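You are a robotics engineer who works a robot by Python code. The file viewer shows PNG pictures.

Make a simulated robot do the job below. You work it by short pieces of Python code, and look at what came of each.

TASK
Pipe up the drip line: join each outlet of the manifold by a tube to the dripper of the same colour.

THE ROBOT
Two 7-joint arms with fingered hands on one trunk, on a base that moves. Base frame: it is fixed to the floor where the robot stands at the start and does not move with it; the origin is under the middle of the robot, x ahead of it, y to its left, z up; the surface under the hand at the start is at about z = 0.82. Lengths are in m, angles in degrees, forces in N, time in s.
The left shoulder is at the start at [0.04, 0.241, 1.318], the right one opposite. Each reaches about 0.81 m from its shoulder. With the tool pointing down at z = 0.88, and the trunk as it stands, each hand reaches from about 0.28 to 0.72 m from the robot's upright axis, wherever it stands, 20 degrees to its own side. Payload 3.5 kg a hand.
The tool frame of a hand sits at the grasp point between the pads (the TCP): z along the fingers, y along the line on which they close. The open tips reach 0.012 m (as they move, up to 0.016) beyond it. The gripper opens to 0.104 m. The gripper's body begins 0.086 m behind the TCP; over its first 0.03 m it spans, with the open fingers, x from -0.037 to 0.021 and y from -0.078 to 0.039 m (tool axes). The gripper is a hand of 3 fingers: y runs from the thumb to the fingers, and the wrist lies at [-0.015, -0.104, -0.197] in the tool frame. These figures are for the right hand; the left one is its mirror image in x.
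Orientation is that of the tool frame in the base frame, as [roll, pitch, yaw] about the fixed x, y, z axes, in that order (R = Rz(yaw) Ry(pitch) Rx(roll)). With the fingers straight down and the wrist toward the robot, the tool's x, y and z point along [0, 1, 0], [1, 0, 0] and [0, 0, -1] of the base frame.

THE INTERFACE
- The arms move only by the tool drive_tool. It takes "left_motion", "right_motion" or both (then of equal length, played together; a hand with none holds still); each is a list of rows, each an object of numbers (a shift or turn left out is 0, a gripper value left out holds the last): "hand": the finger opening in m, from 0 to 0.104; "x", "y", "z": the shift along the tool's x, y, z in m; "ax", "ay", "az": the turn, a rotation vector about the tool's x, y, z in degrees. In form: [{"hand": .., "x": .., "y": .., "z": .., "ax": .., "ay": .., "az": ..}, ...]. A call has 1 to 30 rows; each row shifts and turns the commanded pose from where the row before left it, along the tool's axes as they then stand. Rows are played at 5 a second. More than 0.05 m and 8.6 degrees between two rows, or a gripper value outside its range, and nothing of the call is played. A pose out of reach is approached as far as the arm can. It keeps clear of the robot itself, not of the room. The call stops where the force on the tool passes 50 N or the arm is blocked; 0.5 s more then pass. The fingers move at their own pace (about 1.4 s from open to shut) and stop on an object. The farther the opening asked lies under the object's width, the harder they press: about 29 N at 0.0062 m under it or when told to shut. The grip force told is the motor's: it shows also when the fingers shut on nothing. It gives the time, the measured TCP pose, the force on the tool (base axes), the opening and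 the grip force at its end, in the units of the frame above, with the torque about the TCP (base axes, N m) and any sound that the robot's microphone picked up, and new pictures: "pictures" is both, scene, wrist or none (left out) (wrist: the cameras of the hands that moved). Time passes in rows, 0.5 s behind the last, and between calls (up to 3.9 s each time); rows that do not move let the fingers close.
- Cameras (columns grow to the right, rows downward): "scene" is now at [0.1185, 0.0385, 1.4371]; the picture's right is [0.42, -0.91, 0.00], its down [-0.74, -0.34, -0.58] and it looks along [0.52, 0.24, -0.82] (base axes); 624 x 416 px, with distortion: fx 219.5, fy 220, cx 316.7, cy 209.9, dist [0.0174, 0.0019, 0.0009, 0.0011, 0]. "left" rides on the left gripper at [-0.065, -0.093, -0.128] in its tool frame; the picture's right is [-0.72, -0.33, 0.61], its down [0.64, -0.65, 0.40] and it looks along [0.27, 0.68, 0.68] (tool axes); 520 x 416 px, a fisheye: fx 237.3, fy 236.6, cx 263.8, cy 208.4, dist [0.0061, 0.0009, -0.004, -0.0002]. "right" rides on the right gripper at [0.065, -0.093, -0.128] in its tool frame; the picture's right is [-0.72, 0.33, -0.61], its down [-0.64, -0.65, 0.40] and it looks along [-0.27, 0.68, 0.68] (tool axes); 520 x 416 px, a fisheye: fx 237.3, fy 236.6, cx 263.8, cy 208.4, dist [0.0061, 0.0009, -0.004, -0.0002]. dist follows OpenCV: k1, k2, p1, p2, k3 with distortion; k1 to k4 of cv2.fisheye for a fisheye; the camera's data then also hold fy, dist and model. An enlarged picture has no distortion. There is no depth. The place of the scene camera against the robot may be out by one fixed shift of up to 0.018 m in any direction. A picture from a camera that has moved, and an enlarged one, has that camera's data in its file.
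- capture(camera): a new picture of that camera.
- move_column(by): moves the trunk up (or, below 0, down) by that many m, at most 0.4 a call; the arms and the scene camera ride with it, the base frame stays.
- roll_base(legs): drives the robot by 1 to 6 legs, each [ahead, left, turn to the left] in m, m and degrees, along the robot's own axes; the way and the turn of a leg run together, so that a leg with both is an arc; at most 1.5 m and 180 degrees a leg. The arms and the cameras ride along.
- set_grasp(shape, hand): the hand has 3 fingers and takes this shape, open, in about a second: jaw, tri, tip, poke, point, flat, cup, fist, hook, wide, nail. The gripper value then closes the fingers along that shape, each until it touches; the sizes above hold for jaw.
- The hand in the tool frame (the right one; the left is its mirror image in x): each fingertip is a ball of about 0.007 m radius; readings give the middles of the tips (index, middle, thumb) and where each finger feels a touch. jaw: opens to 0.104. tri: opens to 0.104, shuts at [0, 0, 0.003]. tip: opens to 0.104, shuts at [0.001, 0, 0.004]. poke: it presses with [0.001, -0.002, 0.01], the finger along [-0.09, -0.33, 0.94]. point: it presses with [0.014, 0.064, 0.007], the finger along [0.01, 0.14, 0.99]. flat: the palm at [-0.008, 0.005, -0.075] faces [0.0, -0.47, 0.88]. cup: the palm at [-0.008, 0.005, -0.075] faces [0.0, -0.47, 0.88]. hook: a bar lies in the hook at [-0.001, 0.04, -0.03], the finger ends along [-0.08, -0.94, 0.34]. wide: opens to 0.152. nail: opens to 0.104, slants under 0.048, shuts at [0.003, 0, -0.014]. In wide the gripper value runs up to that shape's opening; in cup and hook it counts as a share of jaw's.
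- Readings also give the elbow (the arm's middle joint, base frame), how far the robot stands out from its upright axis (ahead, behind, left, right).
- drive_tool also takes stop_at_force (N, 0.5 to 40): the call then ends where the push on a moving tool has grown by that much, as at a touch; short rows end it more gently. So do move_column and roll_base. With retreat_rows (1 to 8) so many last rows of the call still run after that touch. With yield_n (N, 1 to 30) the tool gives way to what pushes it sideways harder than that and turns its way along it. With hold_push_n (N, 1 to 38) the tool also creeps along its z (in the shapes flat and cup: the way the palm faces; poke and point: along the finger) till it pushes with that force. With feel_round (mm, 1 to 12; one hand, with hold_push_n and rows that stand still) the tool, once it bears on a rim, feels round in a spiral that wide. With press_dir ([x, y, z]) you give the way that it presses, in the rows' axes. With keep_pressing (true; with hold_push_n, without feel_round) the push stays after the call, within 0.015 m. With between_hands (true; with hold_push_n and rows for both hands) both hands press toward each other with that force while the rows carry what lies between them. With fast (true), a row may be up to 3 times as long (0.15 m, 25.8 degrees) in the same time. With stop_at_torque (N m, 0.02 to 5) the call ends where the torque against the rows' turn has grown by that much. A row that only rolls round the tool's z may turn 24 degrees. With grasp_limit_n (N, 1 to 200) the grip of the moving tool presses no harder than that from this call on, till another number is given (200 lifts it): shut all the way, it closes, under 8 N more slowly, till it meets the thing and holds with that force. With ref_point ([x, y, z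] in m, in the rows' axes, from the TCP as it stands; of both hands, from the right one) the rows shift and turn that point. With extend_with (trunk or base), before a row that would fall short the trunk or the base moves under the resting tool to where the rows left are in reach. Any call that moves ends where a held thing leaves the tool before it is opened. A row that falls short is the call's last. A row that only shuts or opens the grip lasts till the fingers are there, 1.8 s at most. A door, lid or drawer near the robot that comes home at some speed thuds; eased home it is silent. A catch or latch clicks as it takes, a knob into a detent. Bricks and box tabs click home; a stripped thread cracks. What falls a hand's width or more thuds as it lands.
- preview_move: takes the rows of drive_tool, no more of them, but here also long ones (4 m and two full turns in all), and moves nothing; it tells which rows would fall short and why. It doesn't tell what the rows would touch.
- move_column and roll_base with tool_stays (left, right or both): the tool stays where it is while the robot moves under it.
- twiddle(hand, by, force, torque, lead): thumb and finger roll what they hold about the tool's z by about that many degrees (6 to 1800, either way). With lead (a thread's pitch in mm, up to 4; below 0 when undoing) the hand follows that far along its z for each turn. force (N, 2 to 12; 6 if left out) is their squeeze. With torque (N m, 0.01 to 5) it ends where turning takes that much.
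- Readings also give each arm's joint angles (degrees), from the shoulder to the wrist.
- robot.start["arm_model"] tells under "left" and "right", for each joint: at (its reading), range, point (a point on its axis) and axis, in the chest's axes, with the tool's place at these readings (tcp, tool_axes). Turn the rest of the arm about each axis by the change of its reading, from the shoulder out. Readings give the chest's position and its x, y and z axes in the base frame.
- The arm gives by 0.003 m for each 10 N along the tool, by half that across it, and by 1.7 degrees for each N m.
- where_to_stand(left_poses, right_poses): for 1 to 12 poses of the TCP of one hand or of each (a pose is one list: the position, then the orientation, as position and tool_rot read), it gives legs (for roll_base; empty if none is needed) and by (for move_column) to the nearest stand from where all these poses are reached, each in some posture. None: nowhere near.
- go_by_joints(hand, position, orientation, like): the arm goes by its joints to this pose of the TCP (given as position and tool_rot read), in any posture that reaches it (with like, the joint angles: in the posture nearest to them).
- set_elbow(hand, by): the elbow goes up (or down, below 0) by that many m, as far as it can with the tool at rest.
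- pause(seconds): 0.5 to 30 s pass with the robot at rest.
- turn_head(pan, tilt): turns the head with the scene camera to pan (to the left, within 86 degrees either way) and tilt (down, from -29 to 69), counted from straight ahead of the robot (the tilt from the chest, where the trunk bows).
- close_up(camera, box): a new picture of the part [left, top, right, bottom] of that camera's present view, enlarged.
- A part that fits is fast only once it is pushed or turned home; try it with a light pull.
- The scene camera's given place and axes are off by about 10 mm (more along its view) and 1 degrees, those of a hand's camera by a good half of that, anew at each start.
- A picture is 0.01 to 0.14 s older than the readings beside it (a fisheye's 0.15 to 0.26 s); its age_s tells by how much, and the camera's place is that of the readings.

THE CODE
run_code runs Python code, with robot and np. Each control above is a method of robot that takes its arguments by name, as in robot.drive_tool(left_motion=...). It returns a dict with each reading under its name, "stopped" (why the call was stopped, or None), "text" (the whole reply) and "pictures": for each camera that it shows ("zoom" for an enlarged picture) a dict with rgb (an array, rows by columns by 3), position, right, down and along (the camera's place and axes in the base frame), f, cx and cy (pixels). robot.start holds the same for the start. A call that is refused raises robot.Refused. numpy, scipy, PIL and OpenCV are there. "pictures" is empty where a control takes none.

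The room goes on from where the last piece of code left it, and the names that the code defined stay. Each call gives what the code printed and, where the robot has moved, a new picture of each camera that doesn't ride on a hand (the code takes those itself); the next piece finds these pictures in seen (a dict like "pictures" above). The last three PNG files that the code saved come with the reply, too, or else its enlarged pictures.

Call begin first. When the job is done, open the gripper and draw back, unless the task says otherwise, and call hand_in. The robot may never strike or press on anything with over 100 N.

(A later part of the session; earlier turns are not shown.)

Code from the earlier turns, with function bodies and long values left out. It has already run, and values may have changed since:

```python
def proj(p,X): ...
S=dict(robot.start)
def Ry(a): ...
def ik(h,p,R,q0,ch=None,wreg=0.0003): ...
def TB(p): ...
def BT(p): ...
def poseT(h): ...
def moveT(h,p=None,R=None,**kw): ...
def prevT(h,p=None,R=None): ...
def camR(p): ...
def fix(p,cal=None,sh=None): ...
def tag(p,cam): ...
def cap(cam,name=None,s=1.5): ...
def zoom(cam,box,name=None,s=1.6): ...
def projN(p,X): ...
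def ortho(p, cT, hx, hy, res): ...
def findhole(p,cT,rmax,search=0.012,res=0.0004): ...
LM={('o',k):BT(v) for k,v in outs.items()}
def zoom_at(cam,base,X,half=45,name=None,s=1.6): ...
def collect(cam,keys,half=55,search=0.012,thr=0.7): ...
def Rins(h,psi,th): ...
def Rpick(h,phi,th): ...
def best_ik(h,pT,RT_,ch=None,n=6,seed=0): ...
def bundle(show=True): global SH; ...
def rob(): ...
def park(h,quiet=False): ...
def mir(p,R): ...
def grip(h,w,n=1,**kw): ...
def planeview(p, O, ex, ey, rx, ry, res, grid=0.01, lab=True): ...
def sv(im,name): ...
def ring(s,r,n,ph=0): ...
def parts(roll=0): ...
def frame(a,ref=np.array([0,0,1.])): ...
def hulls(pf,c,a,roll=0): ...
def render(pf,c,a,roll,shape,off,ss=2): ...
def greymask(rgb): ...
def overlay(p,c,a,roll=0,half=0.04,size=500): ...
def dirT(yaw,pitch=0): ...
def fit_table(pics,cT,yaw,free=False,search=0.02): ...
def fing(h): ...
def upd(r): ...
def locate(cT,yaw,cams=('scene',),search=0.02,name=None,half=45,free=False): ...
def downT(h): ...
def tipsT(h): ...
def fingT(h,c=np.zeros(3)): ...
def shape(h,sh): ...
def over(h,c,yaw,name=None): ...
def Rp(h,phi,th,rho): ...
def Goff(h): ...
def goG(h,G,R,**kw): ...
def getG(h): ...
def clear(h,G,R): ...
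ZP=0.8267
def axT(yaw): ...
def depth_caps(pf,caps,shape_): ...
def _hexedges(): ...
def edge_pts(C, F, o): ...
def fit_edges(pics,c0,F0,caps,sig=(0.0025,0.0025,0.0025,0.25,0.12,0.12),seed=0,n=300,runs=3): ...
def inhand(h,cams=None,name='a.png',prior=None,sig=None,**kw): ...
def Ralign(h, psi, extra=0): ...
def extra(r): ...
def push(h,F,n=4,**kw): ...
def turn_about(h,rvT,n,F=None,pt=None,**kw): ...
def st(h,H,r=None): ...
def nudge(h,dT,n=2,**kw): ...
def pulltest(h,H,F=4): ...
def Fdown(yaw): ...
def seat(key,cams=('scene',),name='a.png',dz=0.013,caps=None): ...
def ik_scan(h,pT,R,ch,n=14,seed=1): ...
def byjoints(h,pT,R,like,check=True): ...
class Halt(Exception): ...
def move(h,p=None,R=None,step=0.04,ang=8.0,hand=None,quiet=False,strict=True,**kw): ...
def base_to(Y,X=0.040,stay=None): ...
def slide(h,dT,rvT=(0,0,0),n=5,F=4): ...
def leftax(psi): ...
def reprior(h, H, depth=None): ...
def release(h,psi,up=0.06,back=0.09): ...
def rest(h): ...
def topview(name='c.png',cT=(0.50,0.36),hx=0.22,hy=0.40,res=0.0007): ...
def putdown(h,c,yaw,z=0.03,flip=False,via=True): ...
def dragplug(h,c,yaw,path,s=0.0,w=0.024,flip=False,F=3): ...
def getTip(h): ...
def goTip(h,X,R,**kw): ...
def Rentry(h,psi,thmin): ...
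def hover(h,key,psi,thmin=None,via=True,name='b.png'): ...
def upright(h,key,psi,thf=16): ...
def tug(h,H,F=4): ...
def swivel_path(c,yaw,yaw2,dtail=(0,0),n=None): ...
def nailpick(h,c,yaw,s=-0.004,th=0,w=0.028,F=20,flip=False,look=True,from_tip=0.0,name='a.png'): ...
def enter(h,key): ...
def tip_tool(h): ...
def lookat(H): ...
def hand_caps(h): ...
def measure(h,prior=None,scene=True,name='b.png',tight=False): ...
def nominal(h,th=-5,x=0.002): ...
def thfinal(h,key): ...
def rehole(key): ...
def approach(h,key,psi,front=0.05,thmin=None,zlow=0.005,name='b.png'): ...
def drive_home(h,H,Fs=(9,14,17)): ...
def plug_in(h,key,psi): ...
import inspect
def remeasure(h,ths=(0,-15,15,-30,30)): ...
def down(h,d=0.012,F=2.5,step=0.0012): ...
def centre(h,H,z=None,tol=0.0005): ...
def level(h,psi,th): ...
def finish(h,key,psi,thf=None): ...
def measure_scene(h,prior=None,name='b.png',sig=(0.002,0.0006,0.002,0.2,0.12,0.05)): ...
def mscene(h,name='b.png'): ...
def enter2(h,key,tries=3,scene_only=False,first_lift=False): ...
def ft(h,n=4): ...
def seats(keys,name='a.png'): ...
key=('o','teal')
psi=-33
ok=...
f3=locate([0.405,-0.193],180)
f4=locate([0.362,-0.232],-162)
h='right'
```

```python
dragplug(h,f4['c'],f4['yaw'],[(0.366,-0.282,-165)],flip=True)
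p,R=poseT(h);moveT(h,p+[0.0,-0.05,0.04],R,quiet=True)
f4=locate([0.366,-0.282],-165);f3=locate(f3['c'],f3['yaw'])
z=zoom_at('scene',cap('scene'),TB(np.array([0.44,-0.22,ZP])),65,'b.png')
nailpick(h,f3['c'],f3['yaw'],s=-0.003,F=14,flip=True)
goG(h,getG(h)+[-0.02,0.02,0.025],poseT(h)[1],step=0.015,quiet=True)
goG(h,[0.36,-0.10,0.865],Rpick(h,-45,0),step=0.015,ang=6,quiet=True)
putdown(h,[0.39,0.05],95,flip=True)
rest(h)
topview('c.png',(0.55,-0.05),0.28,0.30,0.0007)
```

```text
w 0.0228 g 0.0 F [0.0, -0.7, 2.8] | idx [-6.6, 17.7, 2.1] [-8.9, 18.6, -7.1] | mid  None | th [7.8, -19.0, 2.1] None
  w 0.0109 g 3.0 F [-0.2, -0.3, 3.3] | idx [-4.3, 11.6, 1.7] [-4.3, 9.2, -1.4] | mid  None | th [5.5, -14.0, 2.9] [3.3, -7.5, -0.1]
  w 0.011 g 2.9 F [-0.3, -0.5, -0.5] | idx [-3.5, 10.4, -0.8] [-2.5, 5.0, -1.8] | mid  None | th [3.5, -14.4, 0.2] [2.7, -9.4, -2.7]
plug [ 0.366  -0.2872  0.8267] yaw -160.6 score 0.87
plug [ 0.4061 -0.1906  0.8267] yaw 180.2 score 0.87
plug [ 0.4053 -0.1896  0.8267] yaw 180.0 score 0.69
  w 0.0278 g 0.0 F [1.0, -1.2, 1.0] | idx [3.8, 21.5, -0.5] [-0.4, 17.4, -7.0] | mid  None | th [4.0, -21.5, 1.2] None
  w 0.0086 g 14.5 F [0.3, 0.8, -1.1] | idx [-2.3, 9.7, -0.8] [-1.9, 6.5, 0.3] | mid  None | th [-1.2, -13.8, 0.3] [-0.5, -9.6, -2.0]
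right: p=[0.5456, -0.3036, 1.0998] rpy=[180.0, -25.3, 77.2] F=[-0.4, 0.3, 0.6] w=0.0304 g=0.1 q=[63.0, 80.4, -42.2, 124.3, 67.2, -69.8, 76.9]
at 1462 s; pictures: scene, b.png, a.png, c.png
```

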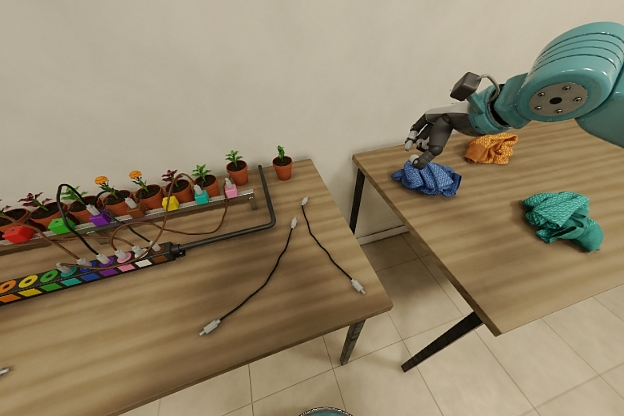

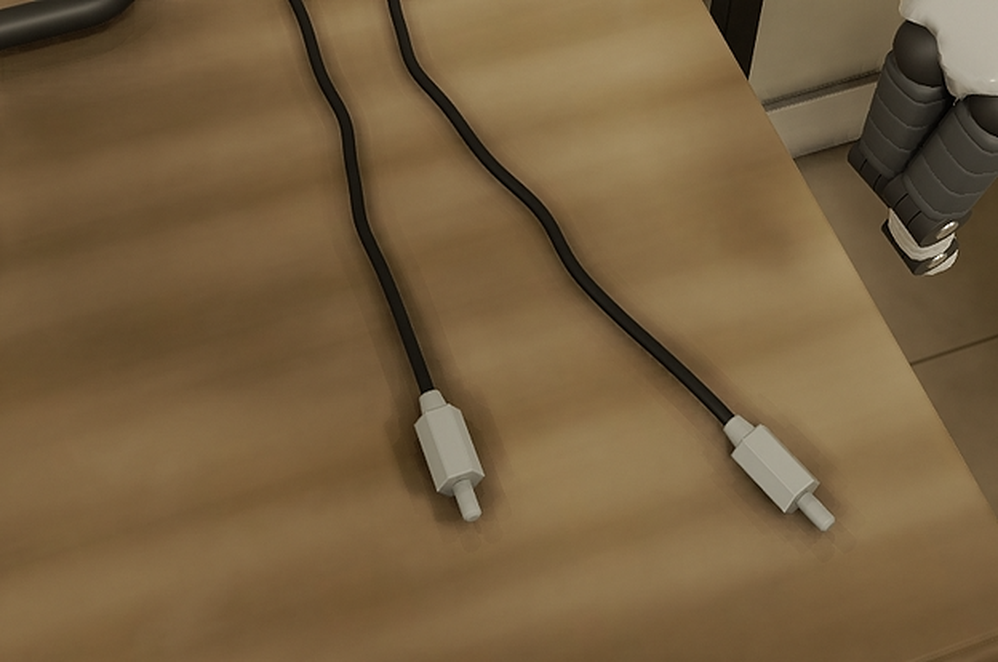

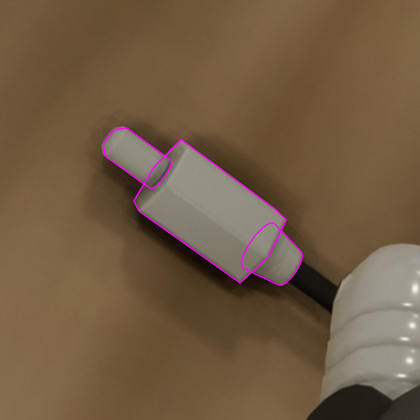

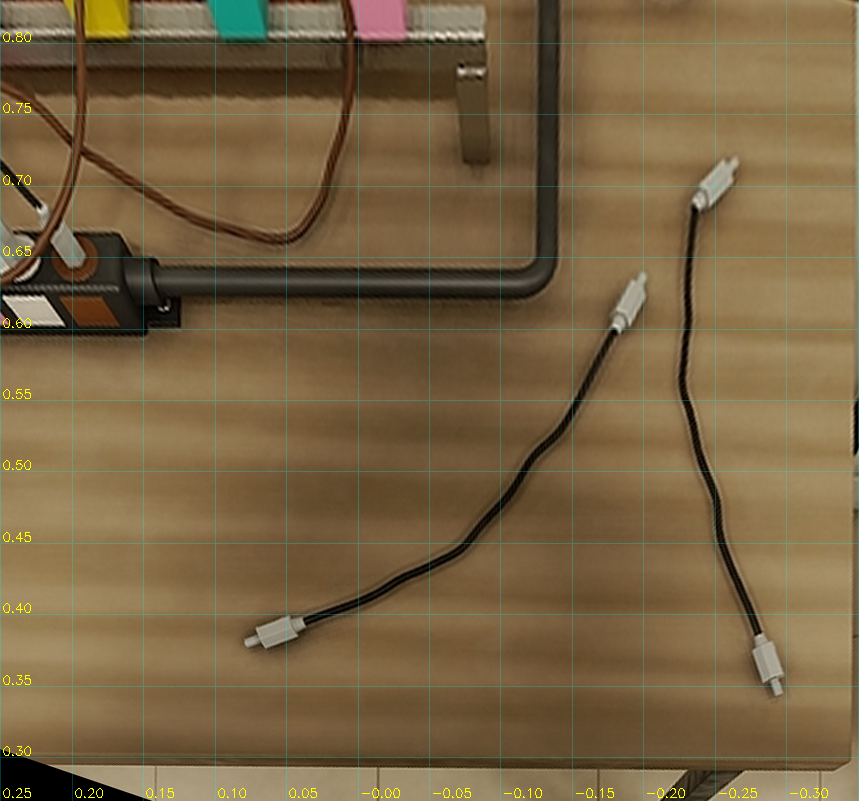

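```python
h='left';key=('o','green');psi=-33
base_to(-0.16,0.03);lookat(np.array([0.45,0.05,0]))
f=locate([0.387,0.056],110)
nailpick(h,f['c'],f['yaw'],s=-0.0055,F=14)
goG(h,getG(h)+[0.0,0.02,0.05],poseT(h)[1],step=0.015,quiet=True)
goG(h,[0.43,0.10,0.90],Rins(h,-55,45),step=0.02,ang=6)
base_to(0.165,0.06);H=LM[key];lookat(H);rehole(key)
goG(h,[0.50,0.41,0.93],Rins(h,-45,25),step=0.02,ang=6,quiet=True)
approach(h,key,psi,thmin=4)
z=zoom_at('scene',cap('scene'),TB(np.array([0.60,0.33,0.90])),95,'c.png')
```

```text
base (array([ 0.0293, -0.1598,  1.2208]), np.float64(0.02264235713254159))
plug [0.3848 0.0576 0.8267] yaw 110.5 score 0.87
plug [0.3855 0.0582 0.8267] yaw 110.5 score 0.77
  w 0.0268 g 0.1 F [-0.7, 0.1, 0.2] | idx [22.1, 2.1, 2.5] [20.6, -3.3, -5.6] | mid  None | th [-18.3, -13.1, 3.8] None
  w 0.0088 g 13.8 F [0.6, 0.7, 0.7] | idx [10.2, 1.8, -1.2] [6.4, 0.0, 0.3] | mid  None | th [-13.1, -5.7, 0.3] [-7.9, -3.4, -1.7]
left: p=[0.4055, 0.1833, 0.8867] rpy=[-179.6, 45.0, 137.5] F=[0.1, 0.1, 0.4] w=0.0086 g=14.2 q=[2.3, 63.7, -29.9, 128.6, 0.9, -45.5, 121.1]
base (array([0.0607, 0.1641, 1.2204]), np.float64(-0.1594719368713644))
hole ('o', 'green') [-1.4  0.3  0. ] 0.85
hole not seen ('o', 'green')
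in hand [  2.7  -1.2 -11.9] theta -6.2 side -7.6 [0.602, 0.602, 0.602, 0.602] 
in hand [  2.8  -1.  -14.6] theta -7.3 side -3.4 [0.578, 0.578, 0.578, 0.578]  scene off [ 0.5 -0.8  0.1] [0.443, 0.442]
  tip-hole [-1.1  2.3  5.2] tilt [-6.9  9.4] F [ 0.3  0.3 -0.9]  g 14.0 touch x-x 
  q [11.5, -2.5, 6.3, 82.1, -29.7, 5.2, 108.4] elbow [0.1335 0.3956 0.9196]
at 1497 s; pictures: scene, a.png, b.png, c.png
```

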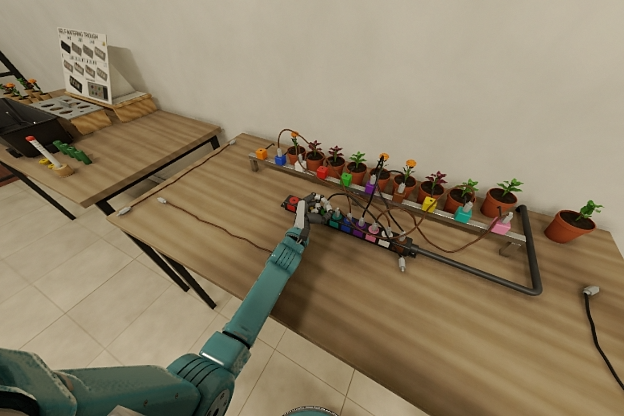

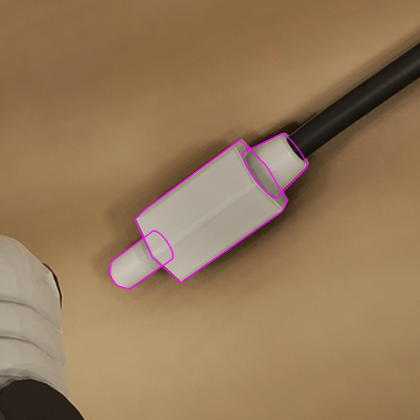

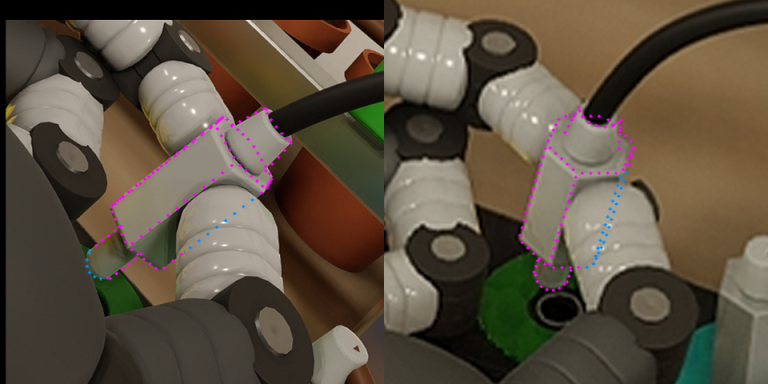

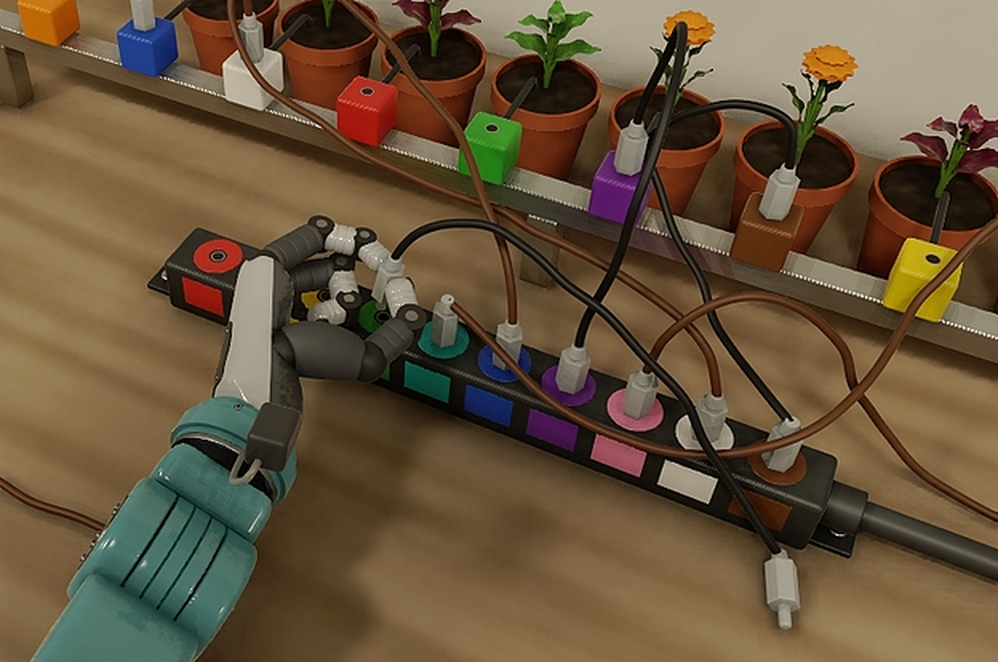

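```python
ok=enter2(h,key,tries=3);print(ok)
if ok: ok=finish(h,key,psi,thf=18)
f=seat(key,('scene',))
```

```text
tip-hole [ 0.6 -0.6  2.5] tilt [-6.9  9.4] F [ 0.2 -0.  -0.2]  g 14.2 touch x-x 
  tip-hole [ 0.  -1.2 -4.2] tilt [-7.1  9.4] F [-0.6  0.3  1.8]  g 14.1 touch x-x 
in hand [  2.4  -1.7 -14.3] theta -8.9 side 0.4 [0.567, 0.567, 0.567, 0.567]  scene off [ 0.7 -0.5  0.4] [0.508, 0.508]
  tip-hole [ 0.4  0.  -3.3] tilt [-6.3 13.4] F [-0.6  0.3  1.8]  g 14.1 touch x-x 
True
  tip-hole [-2.9  2.4 -2.9] tilt [-9.4 15.7] F [ 1.  -0.8  3.1]  lever mm [ 5. -5.] g 14.5 touch x-x 
  tip-hole [ 0.6 -3.1 -7.8] tilt [-0.  0.] F [ 1.4 -2.1  2.4]  g 13.9 touch x-x 
  tip-hole [ 1.8 -2.7 -8.3] tilt [0.4 0. ] F [ 1.3 -1.   7.7]  lever mm [5. 0.] g 24.7 touch x-x 
  tip-hole [  1.8  -1.7 -10.7] tilt [ 0.6 -0.1] F [-0.4 -1.  13.1]  lever mm [6. 3.] g 25.1 touch x-x 
  tip-hole [  2.2  -2.2 -15.2] tilt [ 0.8 -0.2] F [ 0.5 -0.2 17. ]  lever mm [5. 0.] g 25.4 touch x-x 
   >> heard: snap
SNAP
('o', 'green') centre-hole [ 0.4 -1.3 10. ] gap -2.0 tilt [-2. -3.] vertex 10 [0.405, 0.406, 0.381]
at 1510 s; pictures: scene, b.png, a.png
```

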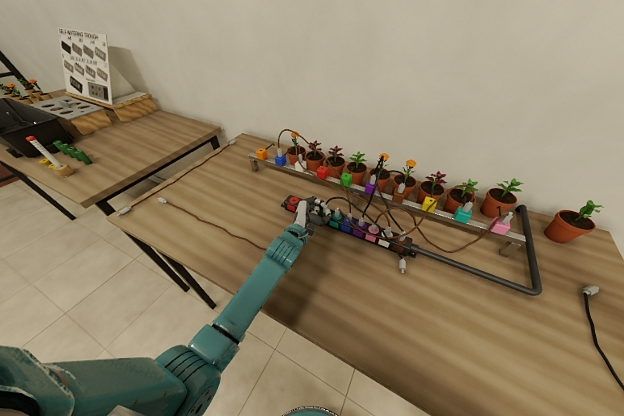

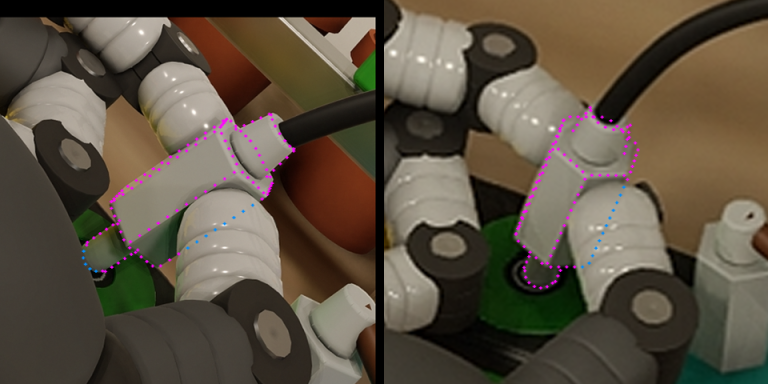

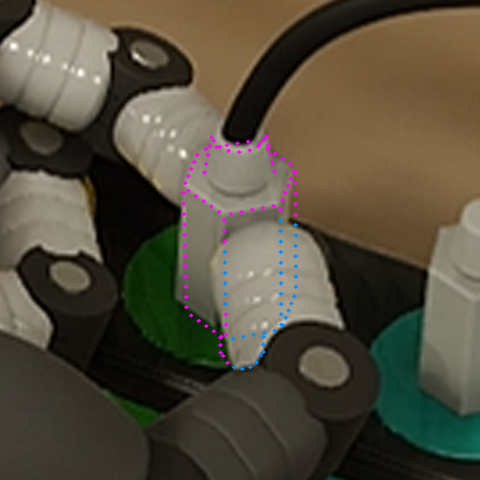

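```python
release(h,psi);rest(h);seats([key,('o','teal')],'c.png')
V1=zoom_at('scene',cap('scene'),TB(np.array([0.67,0.45,0.94])),75,'a.png',1.0)
f=locate([0.555,0.165],-160)
base_to(0.63,0.06);lookat(np.array([0.65,0.35,0]))
V2=zoom_at('scene',cap('scene'),TB(np.array([0.67,0.45,0.94])),90,'b.png',1.0)
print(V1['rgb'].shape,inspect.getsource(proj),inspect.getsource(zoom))
f=locate(f['c'],f['yaw'])
```

```text
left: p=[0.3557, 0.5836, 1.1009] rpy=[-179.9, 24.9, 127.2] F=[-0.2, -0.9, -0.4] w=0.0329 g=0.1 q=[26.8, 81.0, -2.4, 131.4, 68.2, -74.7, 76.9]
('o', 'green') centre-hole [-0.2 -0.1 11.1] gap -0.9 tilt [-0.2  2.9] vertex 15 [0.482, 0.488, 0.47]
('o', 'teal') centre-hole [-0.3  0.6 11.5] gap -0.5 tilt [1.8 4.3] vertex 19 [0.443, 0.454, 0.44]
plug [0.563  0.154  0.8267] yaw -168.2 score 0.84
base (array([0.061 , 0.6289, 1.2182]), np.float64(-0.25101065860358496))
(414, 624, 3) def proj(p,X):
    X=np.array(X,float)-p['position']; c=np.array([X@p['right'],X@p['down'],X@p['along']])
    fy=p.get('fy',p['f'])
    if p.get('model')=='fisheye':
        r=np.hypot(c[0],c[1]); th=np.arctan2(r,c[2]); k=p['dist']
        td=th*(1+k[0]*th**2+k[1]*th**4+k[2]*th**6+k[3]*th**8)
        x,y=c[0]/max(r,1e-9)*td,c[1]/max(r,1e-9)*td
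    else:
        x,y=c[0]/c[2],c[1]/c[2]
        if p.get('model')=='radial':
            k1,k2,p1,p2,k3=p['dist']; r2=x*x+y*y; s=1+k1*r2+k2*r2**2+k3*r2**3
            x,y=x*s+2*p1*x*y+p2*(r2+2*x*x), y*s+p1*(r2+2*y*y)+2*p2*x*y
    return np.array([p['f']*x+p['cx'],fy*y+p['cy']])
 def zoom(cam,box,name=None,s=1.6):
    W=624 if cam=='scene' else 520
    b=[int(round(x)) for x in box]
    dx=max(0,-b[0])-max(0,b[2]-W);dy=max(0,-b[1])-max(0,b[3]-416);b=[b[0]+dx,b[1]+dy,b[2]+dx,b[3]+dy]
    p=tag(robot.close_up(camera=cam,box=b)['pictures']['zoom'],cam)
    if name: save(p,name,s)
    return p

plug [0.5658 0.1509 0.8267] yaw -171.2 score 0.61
at 1522 s; pictures: scene, c.png, a.png, b.png
```

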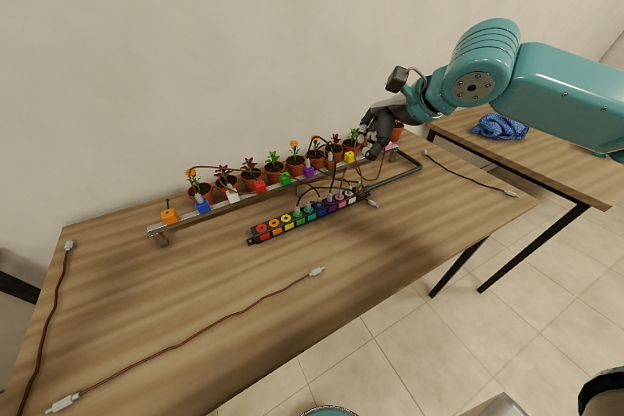

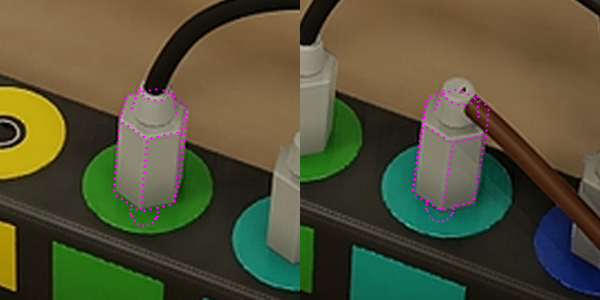

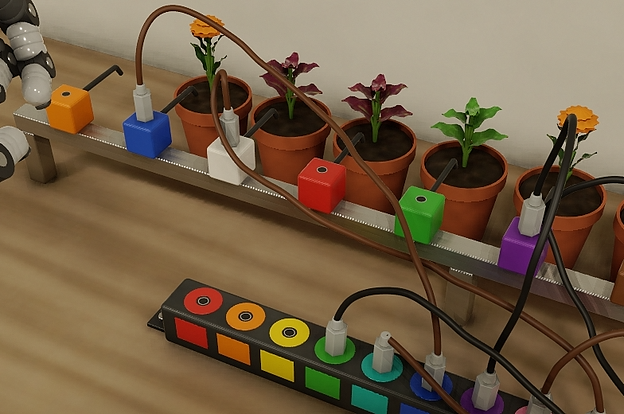

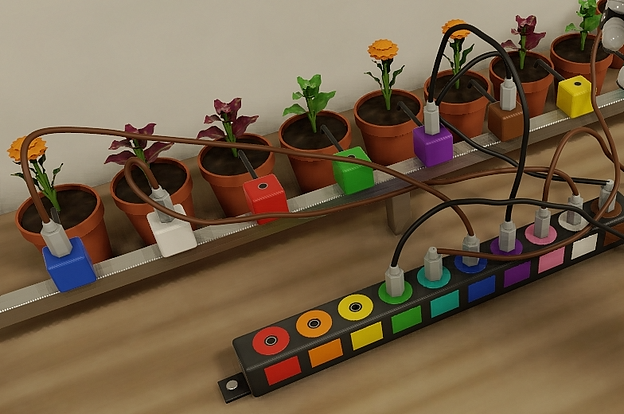

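```python
def rayT(p,uv):
    p=fix(p);d=p['along']+p['right']*(uv[0]-p['cx'])/p['f']+p['down']*(uv[1]-p['cy'])/p.get('fy',p['f']);return BT(p['position']),BT(d/np.linalg.norm(d))
def tri_curve(A,pa,B,pb):
    pb=np.array(pb,float);pb=np.vstack([np.linspace(pb[i],pb[i+1],20,endpoint=False) for i in range(len(pb)-1)]);RB=[rayT(B,u) for u in pb]
    for u in pa:
        o,d=rayT(A,u);out=[]
        for o2,d2 in RB:
            t=np.linalg.lstsq(np.array([d,-d2]).T,o2-o,rcond=None)[0];out.append((np.linalg.norm(o+t[0]*d-o2-t[1]*d2),o+t[0]*d))
        e=np.array([q[0] for q in out]);idx=[i for i in range(len(e)) if e[i]<0.004 and e[i]<=e[max(0,i-8):i+9].min()]
        print(u,[(out[i][1].round(3).tolist(),round(e[i]*1000,1)) for i in idx])
tri_curve(V1,[(165,10),(200,18),(250,52),(300,95),(345,140),(385,190),(410,235),(425,280),(437,325)],V2,[(30,180),(28,140),(60,129),(130,136),(200,141),(270,149),(340,160),(400,176),(440,196),(465,218),(470,235)])
print('white');tri_curve(V1,[(235,160),(290,200),(340,228),(400,255),(450,280)],V2,[(150,190),(200,220),(260,217),(320,210),(380,198),(440,180),(500,170),(550,170)])
```

```text
(165, 10) [([0.763, 0.629, 1.01], np.float64(0.5)), ([0.715, 0.594, 1.039], np.float64(0.1))]
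(200, 18) [([0.819, 0.634, 0.978], np.float64(0.7)), ([0.762, 0.596, 1.011], np.float64(0.4))]
(250, 52) [([0.934, 0.654, 0.886], np.float64(0.4)), ([0.775, 0.559, 0.985], np.float64(0.0))]
(300, 95) [([0.755, 0.505, 0.971], np.float64(0.3))]
(345, 140) [([0.731, 0.454, 0.959], np.float64(0.4))]
(385, 190) [([0.697, 0.406, 0.951], np.float64(0.3))]
(410, 235) [([0.665, 0.373, 0.945], np.float64(0.7))]
(425, 280) [([0.637, 0.35, 0.935], np.float64(0.5))]
(437, 325) [([0.622, 0.333, 0.913], np.float64(0.5))]
white
(235, 160) [([0.689, 0.527, 0.945], np.float64(0.2))]
(290, 200) [([0.662, 0.466, 0.946], np.float64(0.1))]
(340, 228) [([0.648, 0.419, 0.947], np.float64(0.0))]
(400, 255) [([0.618, 0.363, 0.967], np.float64(0.0))]
(450, 280) [([0.613, 0.327, 0.964], np.float64(0.0))]
at 1522 s; pictures: none, as the robot has not moved
```

```python
h='right';key=('d','green');psi=25
rehole(key);H=LM[key]
print(prevT(h,np.array([0.565,0.152,ZP+0.07]),Rpick(h,-169,0))['text'][:100])
nailpick(h,[0.564,0.152,ZP],-169,s=-0.0045,F=14)
goG(h,getG(h)+[-0.03,0.01,0.05],poseT(h)[1],step=0.012,quiet=True)
goG(h,[0.51,0.22,0.96],Rins(h,-10,45),step=0.02,ang=6)
measure(h,prior=nominal(h),scene=False)
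z=zoom_at('scene',cap('scene'),TB(np.array([0.62,0.33,0.94])),80,'c.png')
```

```text
hole not seen ('d', 'green')
every row is in reach
right fingertips at the last pose, as now bent (base frame): [[0.531, 0.246, 0
plug [0.5641 0.1548 0.8267] yaw -168.2 score 0.69
  w 0.0276 g 0.1 F [0.0, 0.4, 0.0] | idx [8.3, -21.4, 0.2] [11.4, -16.8, -6.8] | mid  None | th [0.4, 19.9, 0.8] None
  w 0.0095 g 13.9 F [-0.3, -0.1, -0.3] | idx [4.0, -10.0, 0.2] [2.4, -5.4, -0.5] | mid  None | th [-1.9, 14.3, -0.1] [-0.6, 8.9, -1.8]
right: p=[0.4619, 0.3214, 0.9466] rpy=[-179.9, -44.9, 1.9] F=[-0.1, 0.5, 0.1] w=0.0086 g=13.8 q=[41.1, 57.8, -51.5, 119.6, 6.6, -106.3, 157.0]
in hand [  2.2  -1.5 -14.6] theta 4.4 side 2.7 [0.536, 0.535, 0.535, 0.534]
at 1541 s; pictures: scene, a.png, b.png, c.png
```

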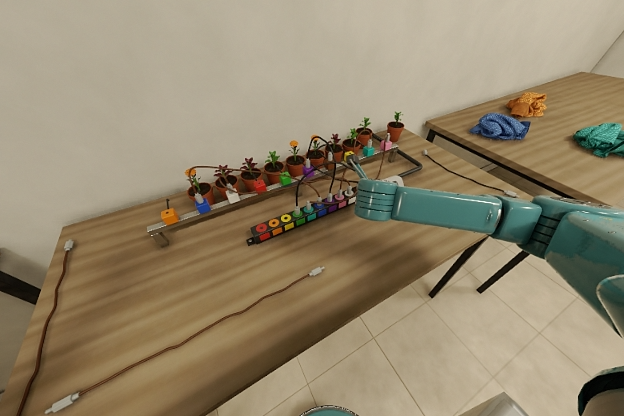

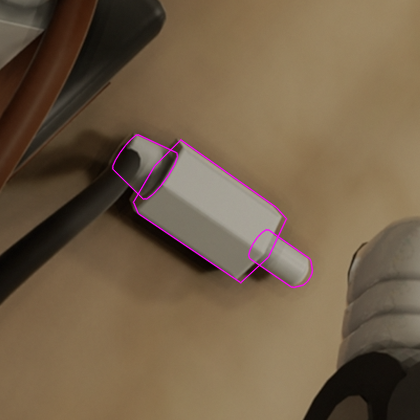

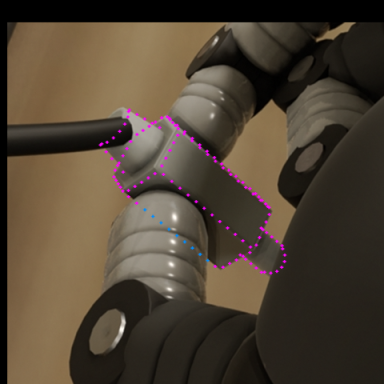

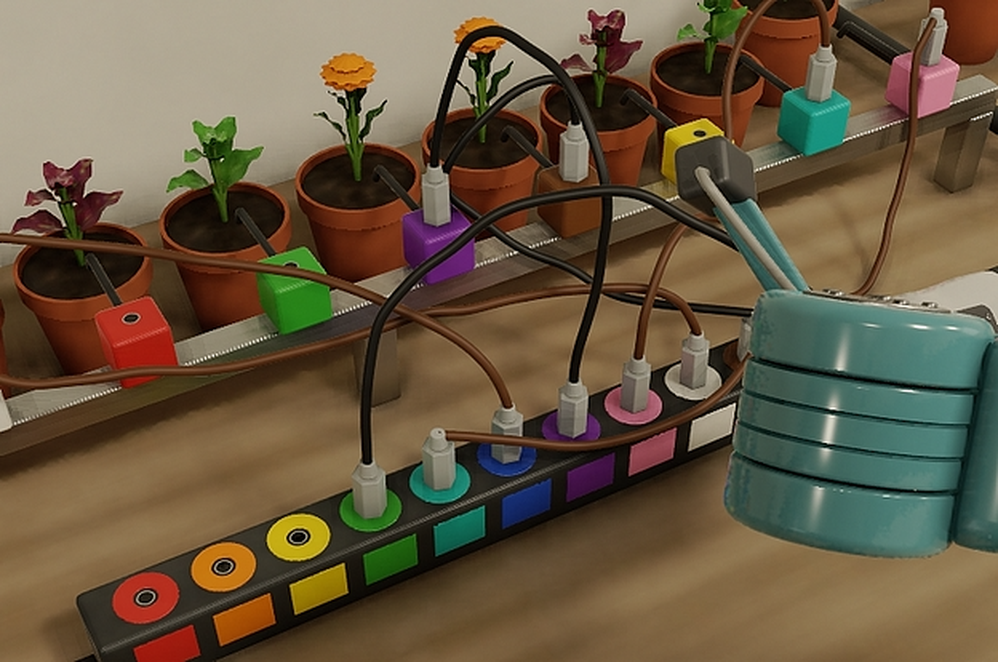

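```python
goG(h,[0.55,0.30,1.02],Rins(h,15,22),step=0.015,ang=6,quiet=True,stop_at_force=3)
goG(h,[0.61,0.365,1.03],Rins(h,psi,12),step=0.012,ang=6,quiet=True,stop_at_force=3)
upd(robot.pause(seconds=0.5));measure(h,tight=True,name='b.png')
R,ex=Rentry(h,psi,6);print(ex)
r=goTip(h,H+[-0.025,-0.012,0.06],R,step=0.012,ang=6,stop_at_force=3);upd(robot.pause(seconds=0.5));print(S[h+'_fingertips'])
z=zoom_at('scene',cap('scene'),TB(np.array([0.68,0.38,0.97])),65,'a.png');sv(cap(h)['rgb'],'c.png')
```

```text
in hand [ -2.1  -1.3 -12.5] theta -1.5 side -2.6 [0.481, 0.481, 0.48, 0.478]  scene off [ 0.  -2.5  1.7] [0.51, 0.51]
7.454809869232484
right: p=[0.6228, 0.5286, 1.0098] rpy=[158.0, -83.6, 59.1] F=[0.1, -0.8, 0.1] w=0.0076 g=13.3 q=[35.2, 20.9, -28.4, 85.6, -38.9, -39.8, 151.5]
[[0.003, 0.0102, -0.014], [-0.0074, -0.0024, -0.0592], [0.0031, -0.0139, -0.0148]]
at 1556 s; pictures: scene, b.png, a.png, c.png
```

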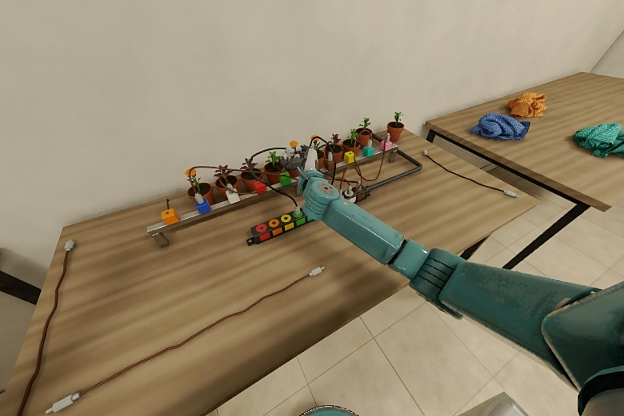

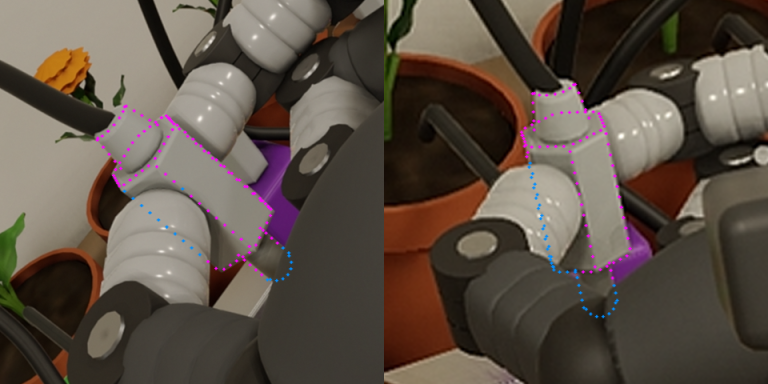

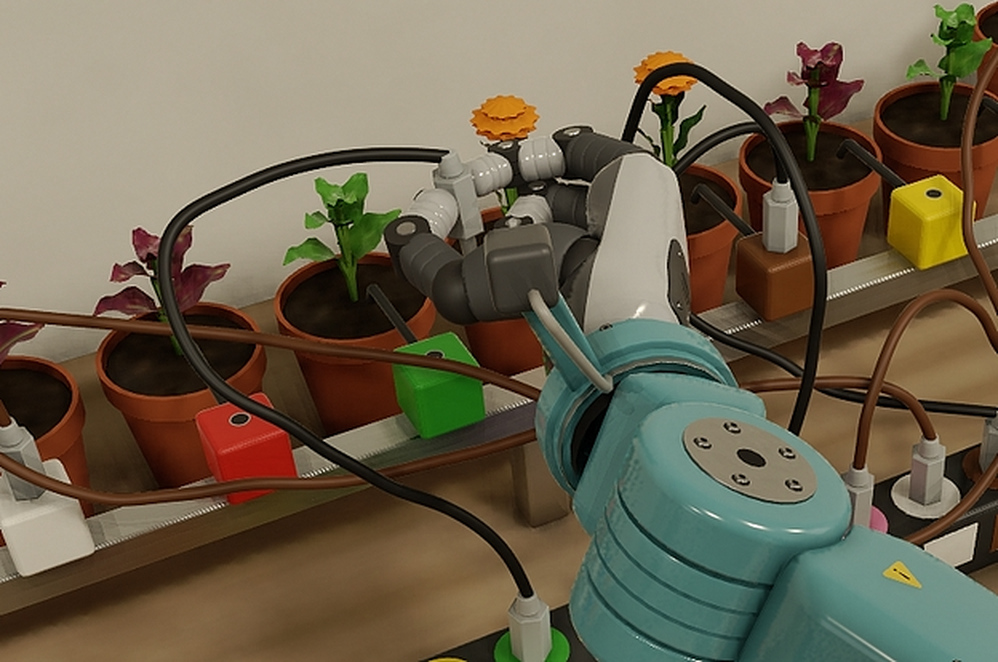

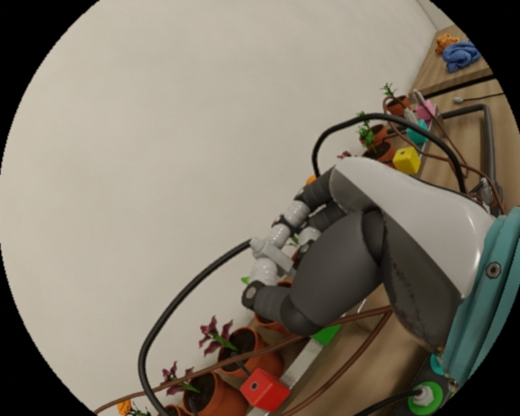

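```python
r=goTip(h,H+[0.0,-0.004,0.05],R,step=0.008,stop_at_force=3,quiet=True);st(h,H,r)
r=goTip(h,H+[0.0,-0.002,0.02],R,step=0.006,stop_at_force=3,quiet=True);st(h,H,r)
r=goTip(h,H+[0.0,0,0.006],R,step=0.005,stop_at_force=3,quiet=True);upd(robot.pause(seconds=0.5));print(S[h+'_fingertips'])
measure(h,tight=True);st(h,H,r)
z=zoom_at('scene',cap('scene'),TB(np.array([0.69,0.40,0.95])),60,'a.png');sv(cap(h)['rgb'],'c.png')
```

```text
tip-hole [ 1.4 -4.7 49.5] tilt [-6.8 -2.9] F [-0.4 -0.2  0.5]  g 14.0 touch x-x 
  tip-hole [ 0.4 -2.  20.1] tilt [-6.7 -3.5] F [ 0.4  0.2 -0.5]  g 14.4 touch x-x 
[[0.003, 0.0102, -0.014], [-0.0074, -0.0024, -0.0592], [0.0018, -0.0128, -0.0148]]
in hand [ -0.7  -0.7 -12.4] theta -2.3 side 0.3 [0.523, 0.523, 0.523, 0.523]  scene off [-0.1 -2.7  1.1] [0.524, 0.521]
  tip-hole [-0.3 -1.5  6.5] tilt [-5.9 -5.9] F [ 0.1 -0.5  0.6]  g 14.4 touch x-x
at 1562 s; pictures: scene, b.png, a.png, c.png
```

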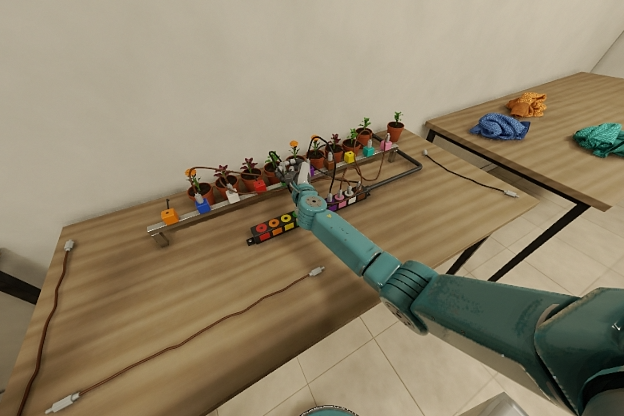

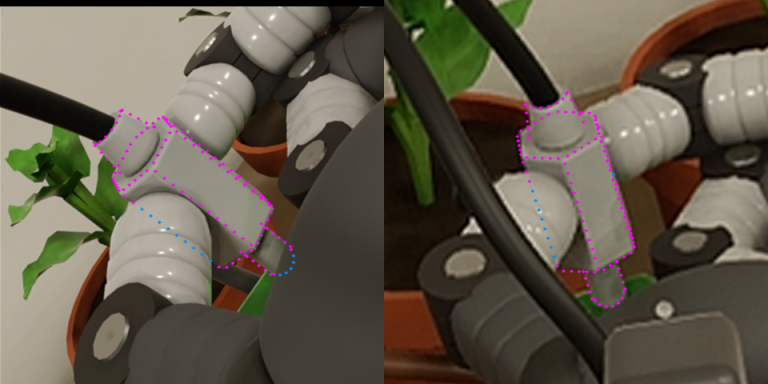

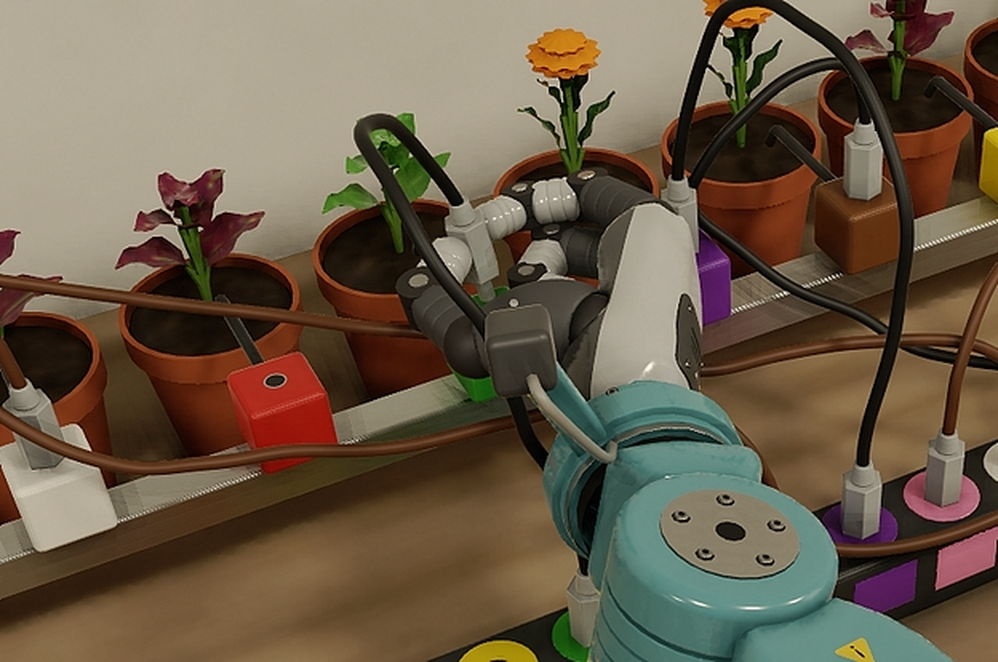

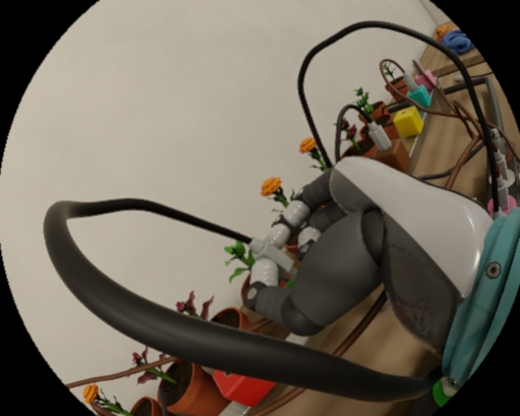

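```python
ok=enter2(h,key,tries=3);print(ok)
if ok: ok=finish(h,key,psi,thf=16)
f=seat(key,('scene',))
```

```text
tip-hole [ 1.3 -1.5  1.5] tilt [-5.9 -6. ] F [ 1.5 -0.3  0.1]  g 13.9 touch x-x 
  tip-hole [-0.  -0.  -1.5] tilt [-5.8 -6.1] F [1.5 0.2 3. ]  lever mm [-22.   0.] g 14.4 touch x-x 
in hand [ -0.8  -1.1 -13.3] theta -3.1 side 0.0 [0.519, 0.518, 0.516, 0.514]  scene off [ 0.4 -2.3  1.6] [0.532, 0.532]
  tip-hole [-0.8  0.4 -0.9] tilt [-6.7 -6.2] F [1.5 0.2 3. ]  lever mm [-21.  -0.] g 14.4 touch x-x 
in hand [ -1.1  -1.3 -13.7] theta -2.0 side 2.8 [0.516, 0.516, 0.515, 0.513]  scene off [ 0.2 -2.1  1.2] [0.523, 0.52]
  tip-hole [-0.7 -0.4  1.6] tilt [-4.5 -8.1] F [-0.2 -0.7  0.7]  g 14.3 touch x-x 
  tip-hole [-0.8  1.   2.2] tilt [-4.5 -8.1] F [-0.1  0.1  0.5]  g 14.1 touch x-x 
  tip-hole [-0.6  2.  -0.8] tilt [-4.6 -8.1] F [0.4 0.4 2.9]  lever mm [-20. -11.] g 13.9 touch x-x 
in hand [  0.5  -1.1 -14.9] theta -2.1 side 3.6 [0.483, 0.483, 0.483, 0.483]  scene off [-0.1 -1.2  0.4] [0.528, 0.528]
  tip-hole [-1.8  2.   0. ] tilt [-4.4 -8.8] F [0.4 0.4 2.9]  lever mm [-19. -11.] g 13.9 touch x-x 
in hand [ -0.7  -1.4 -12.9] theta -1.5 side 3.1 [0.514, 0.513, 0.513, 0.509]  scene off [-0.9 -2.8  0.1] [0.515, 0.515]
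  tip-hole [-0.1  1.7  1. ] tilt [-3.9 -8.2] F [ 1.4 -0.5  0. ]  g 14.4 touch x-x 
  tip-hole [ 0.3 -1.5  1.7] tilt [-3.9 -8.2] F [ 0.1 -0.7  0.5]  g 14.1 touch x-x 
  tip-hole [ 0.2 -0.6 -5.5] tilt [-4.  -8.4] F [ 0.9 -0.4  1.8]  g 14.0 touch x-x 
in hand [  1.   -1.3 -13.2] theta 2.4 side 7.7 [0.493, 0.465, 0.463, 0.462]  scene off [ 0.  -2.1  1. ] [0.507, 0.507]
  tip-hole [ 3.3 -1.  -2.7] tilt [  1.5 -10.8] F [ 0.9 -0.4  1.8]  g 14.0 touch x-x 
False
('d', 'green') centre-hole [ 0.9  2.6 13. ] gap 1.0 tilt [-1.6 -2.3] vertex 41 [0.256, 0.27, 0.284]
at 1583 s; pictures: scene, b.png, a.png
```

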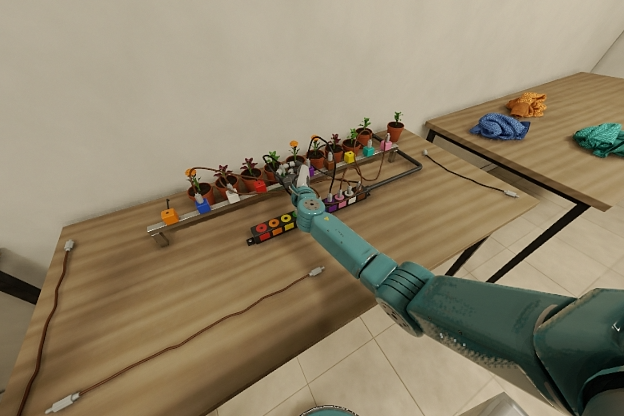

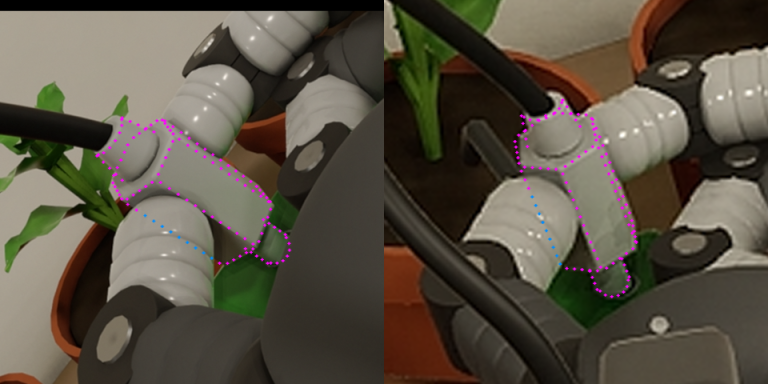

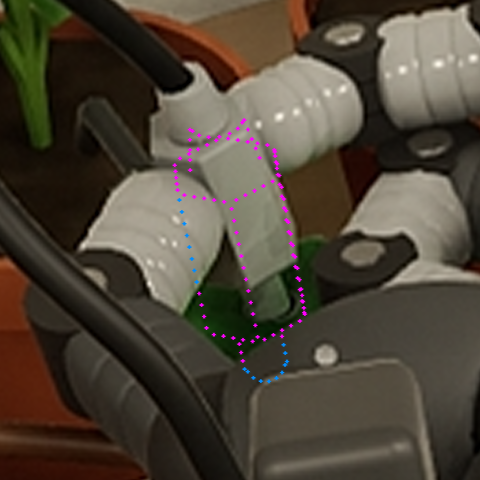

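```python
r=push(h,4,4);st(h,H,r)
ok=finish(h,key,psi,thf=16)
f=seat(key,('scene',))
```

```text
tip-hole [ 3.5 -0.3 -1.9] tilt [  1.5 -10.8] F [ 1.8 -0.8  2.4]  g 13.3 touch x-x 
  tip-hole [ 3.9 -1.7 -1.3] tilt [ -1. -12.] F [2.  1.7 4.2]  lever mm [-7. -2.] g 14.6 touch x-x 
  tip-hole [ 6.   1.3 -4. ] tilt [-0. -0.] F [2.5 1.9 4.1]  lever mm [ 8. -4.] g 14.0 touch x-x 
  tip-hole [ 4.1  1.3 -5.9] tilt [0.2 0. ] F [3.4 0.6 8.2]  lever mm [-5. 10.] g 25.2 touch x-x 
  tip-hole [ 3.   1.  -8.9] tilt [ 0.3 -0.1] F [ 2.3  0.3 12.3]  lever mm [-2.  6.] g 24.6 touch x-x 
  tip-hole [ 5.4  0.8 -9.8] tilt [ 0.4 -0.1] F [ 3.1 -0.5 15.4]  lever mm [-2.  3.] g 25.0 touch x-x 
  tip-hole [  3.4   0.6 -14.2] tilt [ 0.4 -0.1] F [ 4.2 -1.9 15.1]  lever mm [-3.  5.] g 25.0 touch x-x 
   >> heard: snap
SNAP
('d', 'green') centre-hole [ 0.8  0.6 14.2] gap 2.2 tilt [2.2 1. ] vertex 43 [0.284, 0.273, 0.293]
at 1593 s; pictures: scene, a.png
```

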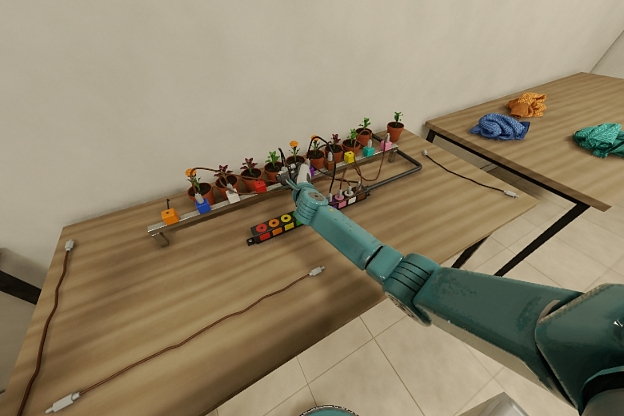

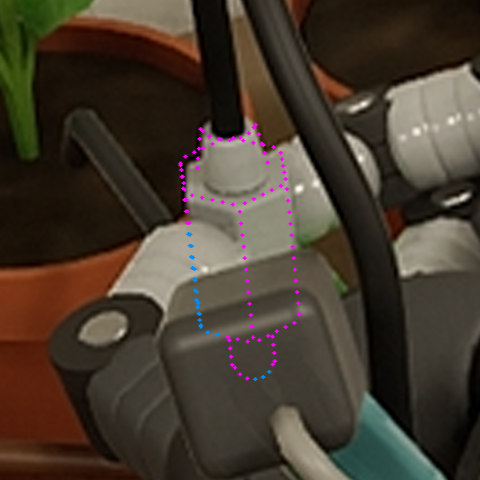

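```python
r=push(h,3,4);r=grip(h,0.032,3,grasp_limit_n=200);extra(r)
p,R=poseT(h);r=moveT(h,p-0.03*axT(psi)+[0,0,0.006],R,step=0.008,stop_at_force=3)
z=zoom_at('scene',cap('scene'),TB(np.array([0.66,0.39,0.96])),60,'a.png');sv(cap(h)['rgb'],'b.png')
```

```text
right: p=[0.6216, 0.5233, 0.9372] rpy=[171.0, -73.6, 46.6] F=[-0.5, -0.2, -0.9] w=0.0323 g=0.0 q=[31.6, 15.1, -21.4, 79.3, -35.3, -35.4, 136.4]
at 1598 s; pictures: scene, a.png, b.png
```

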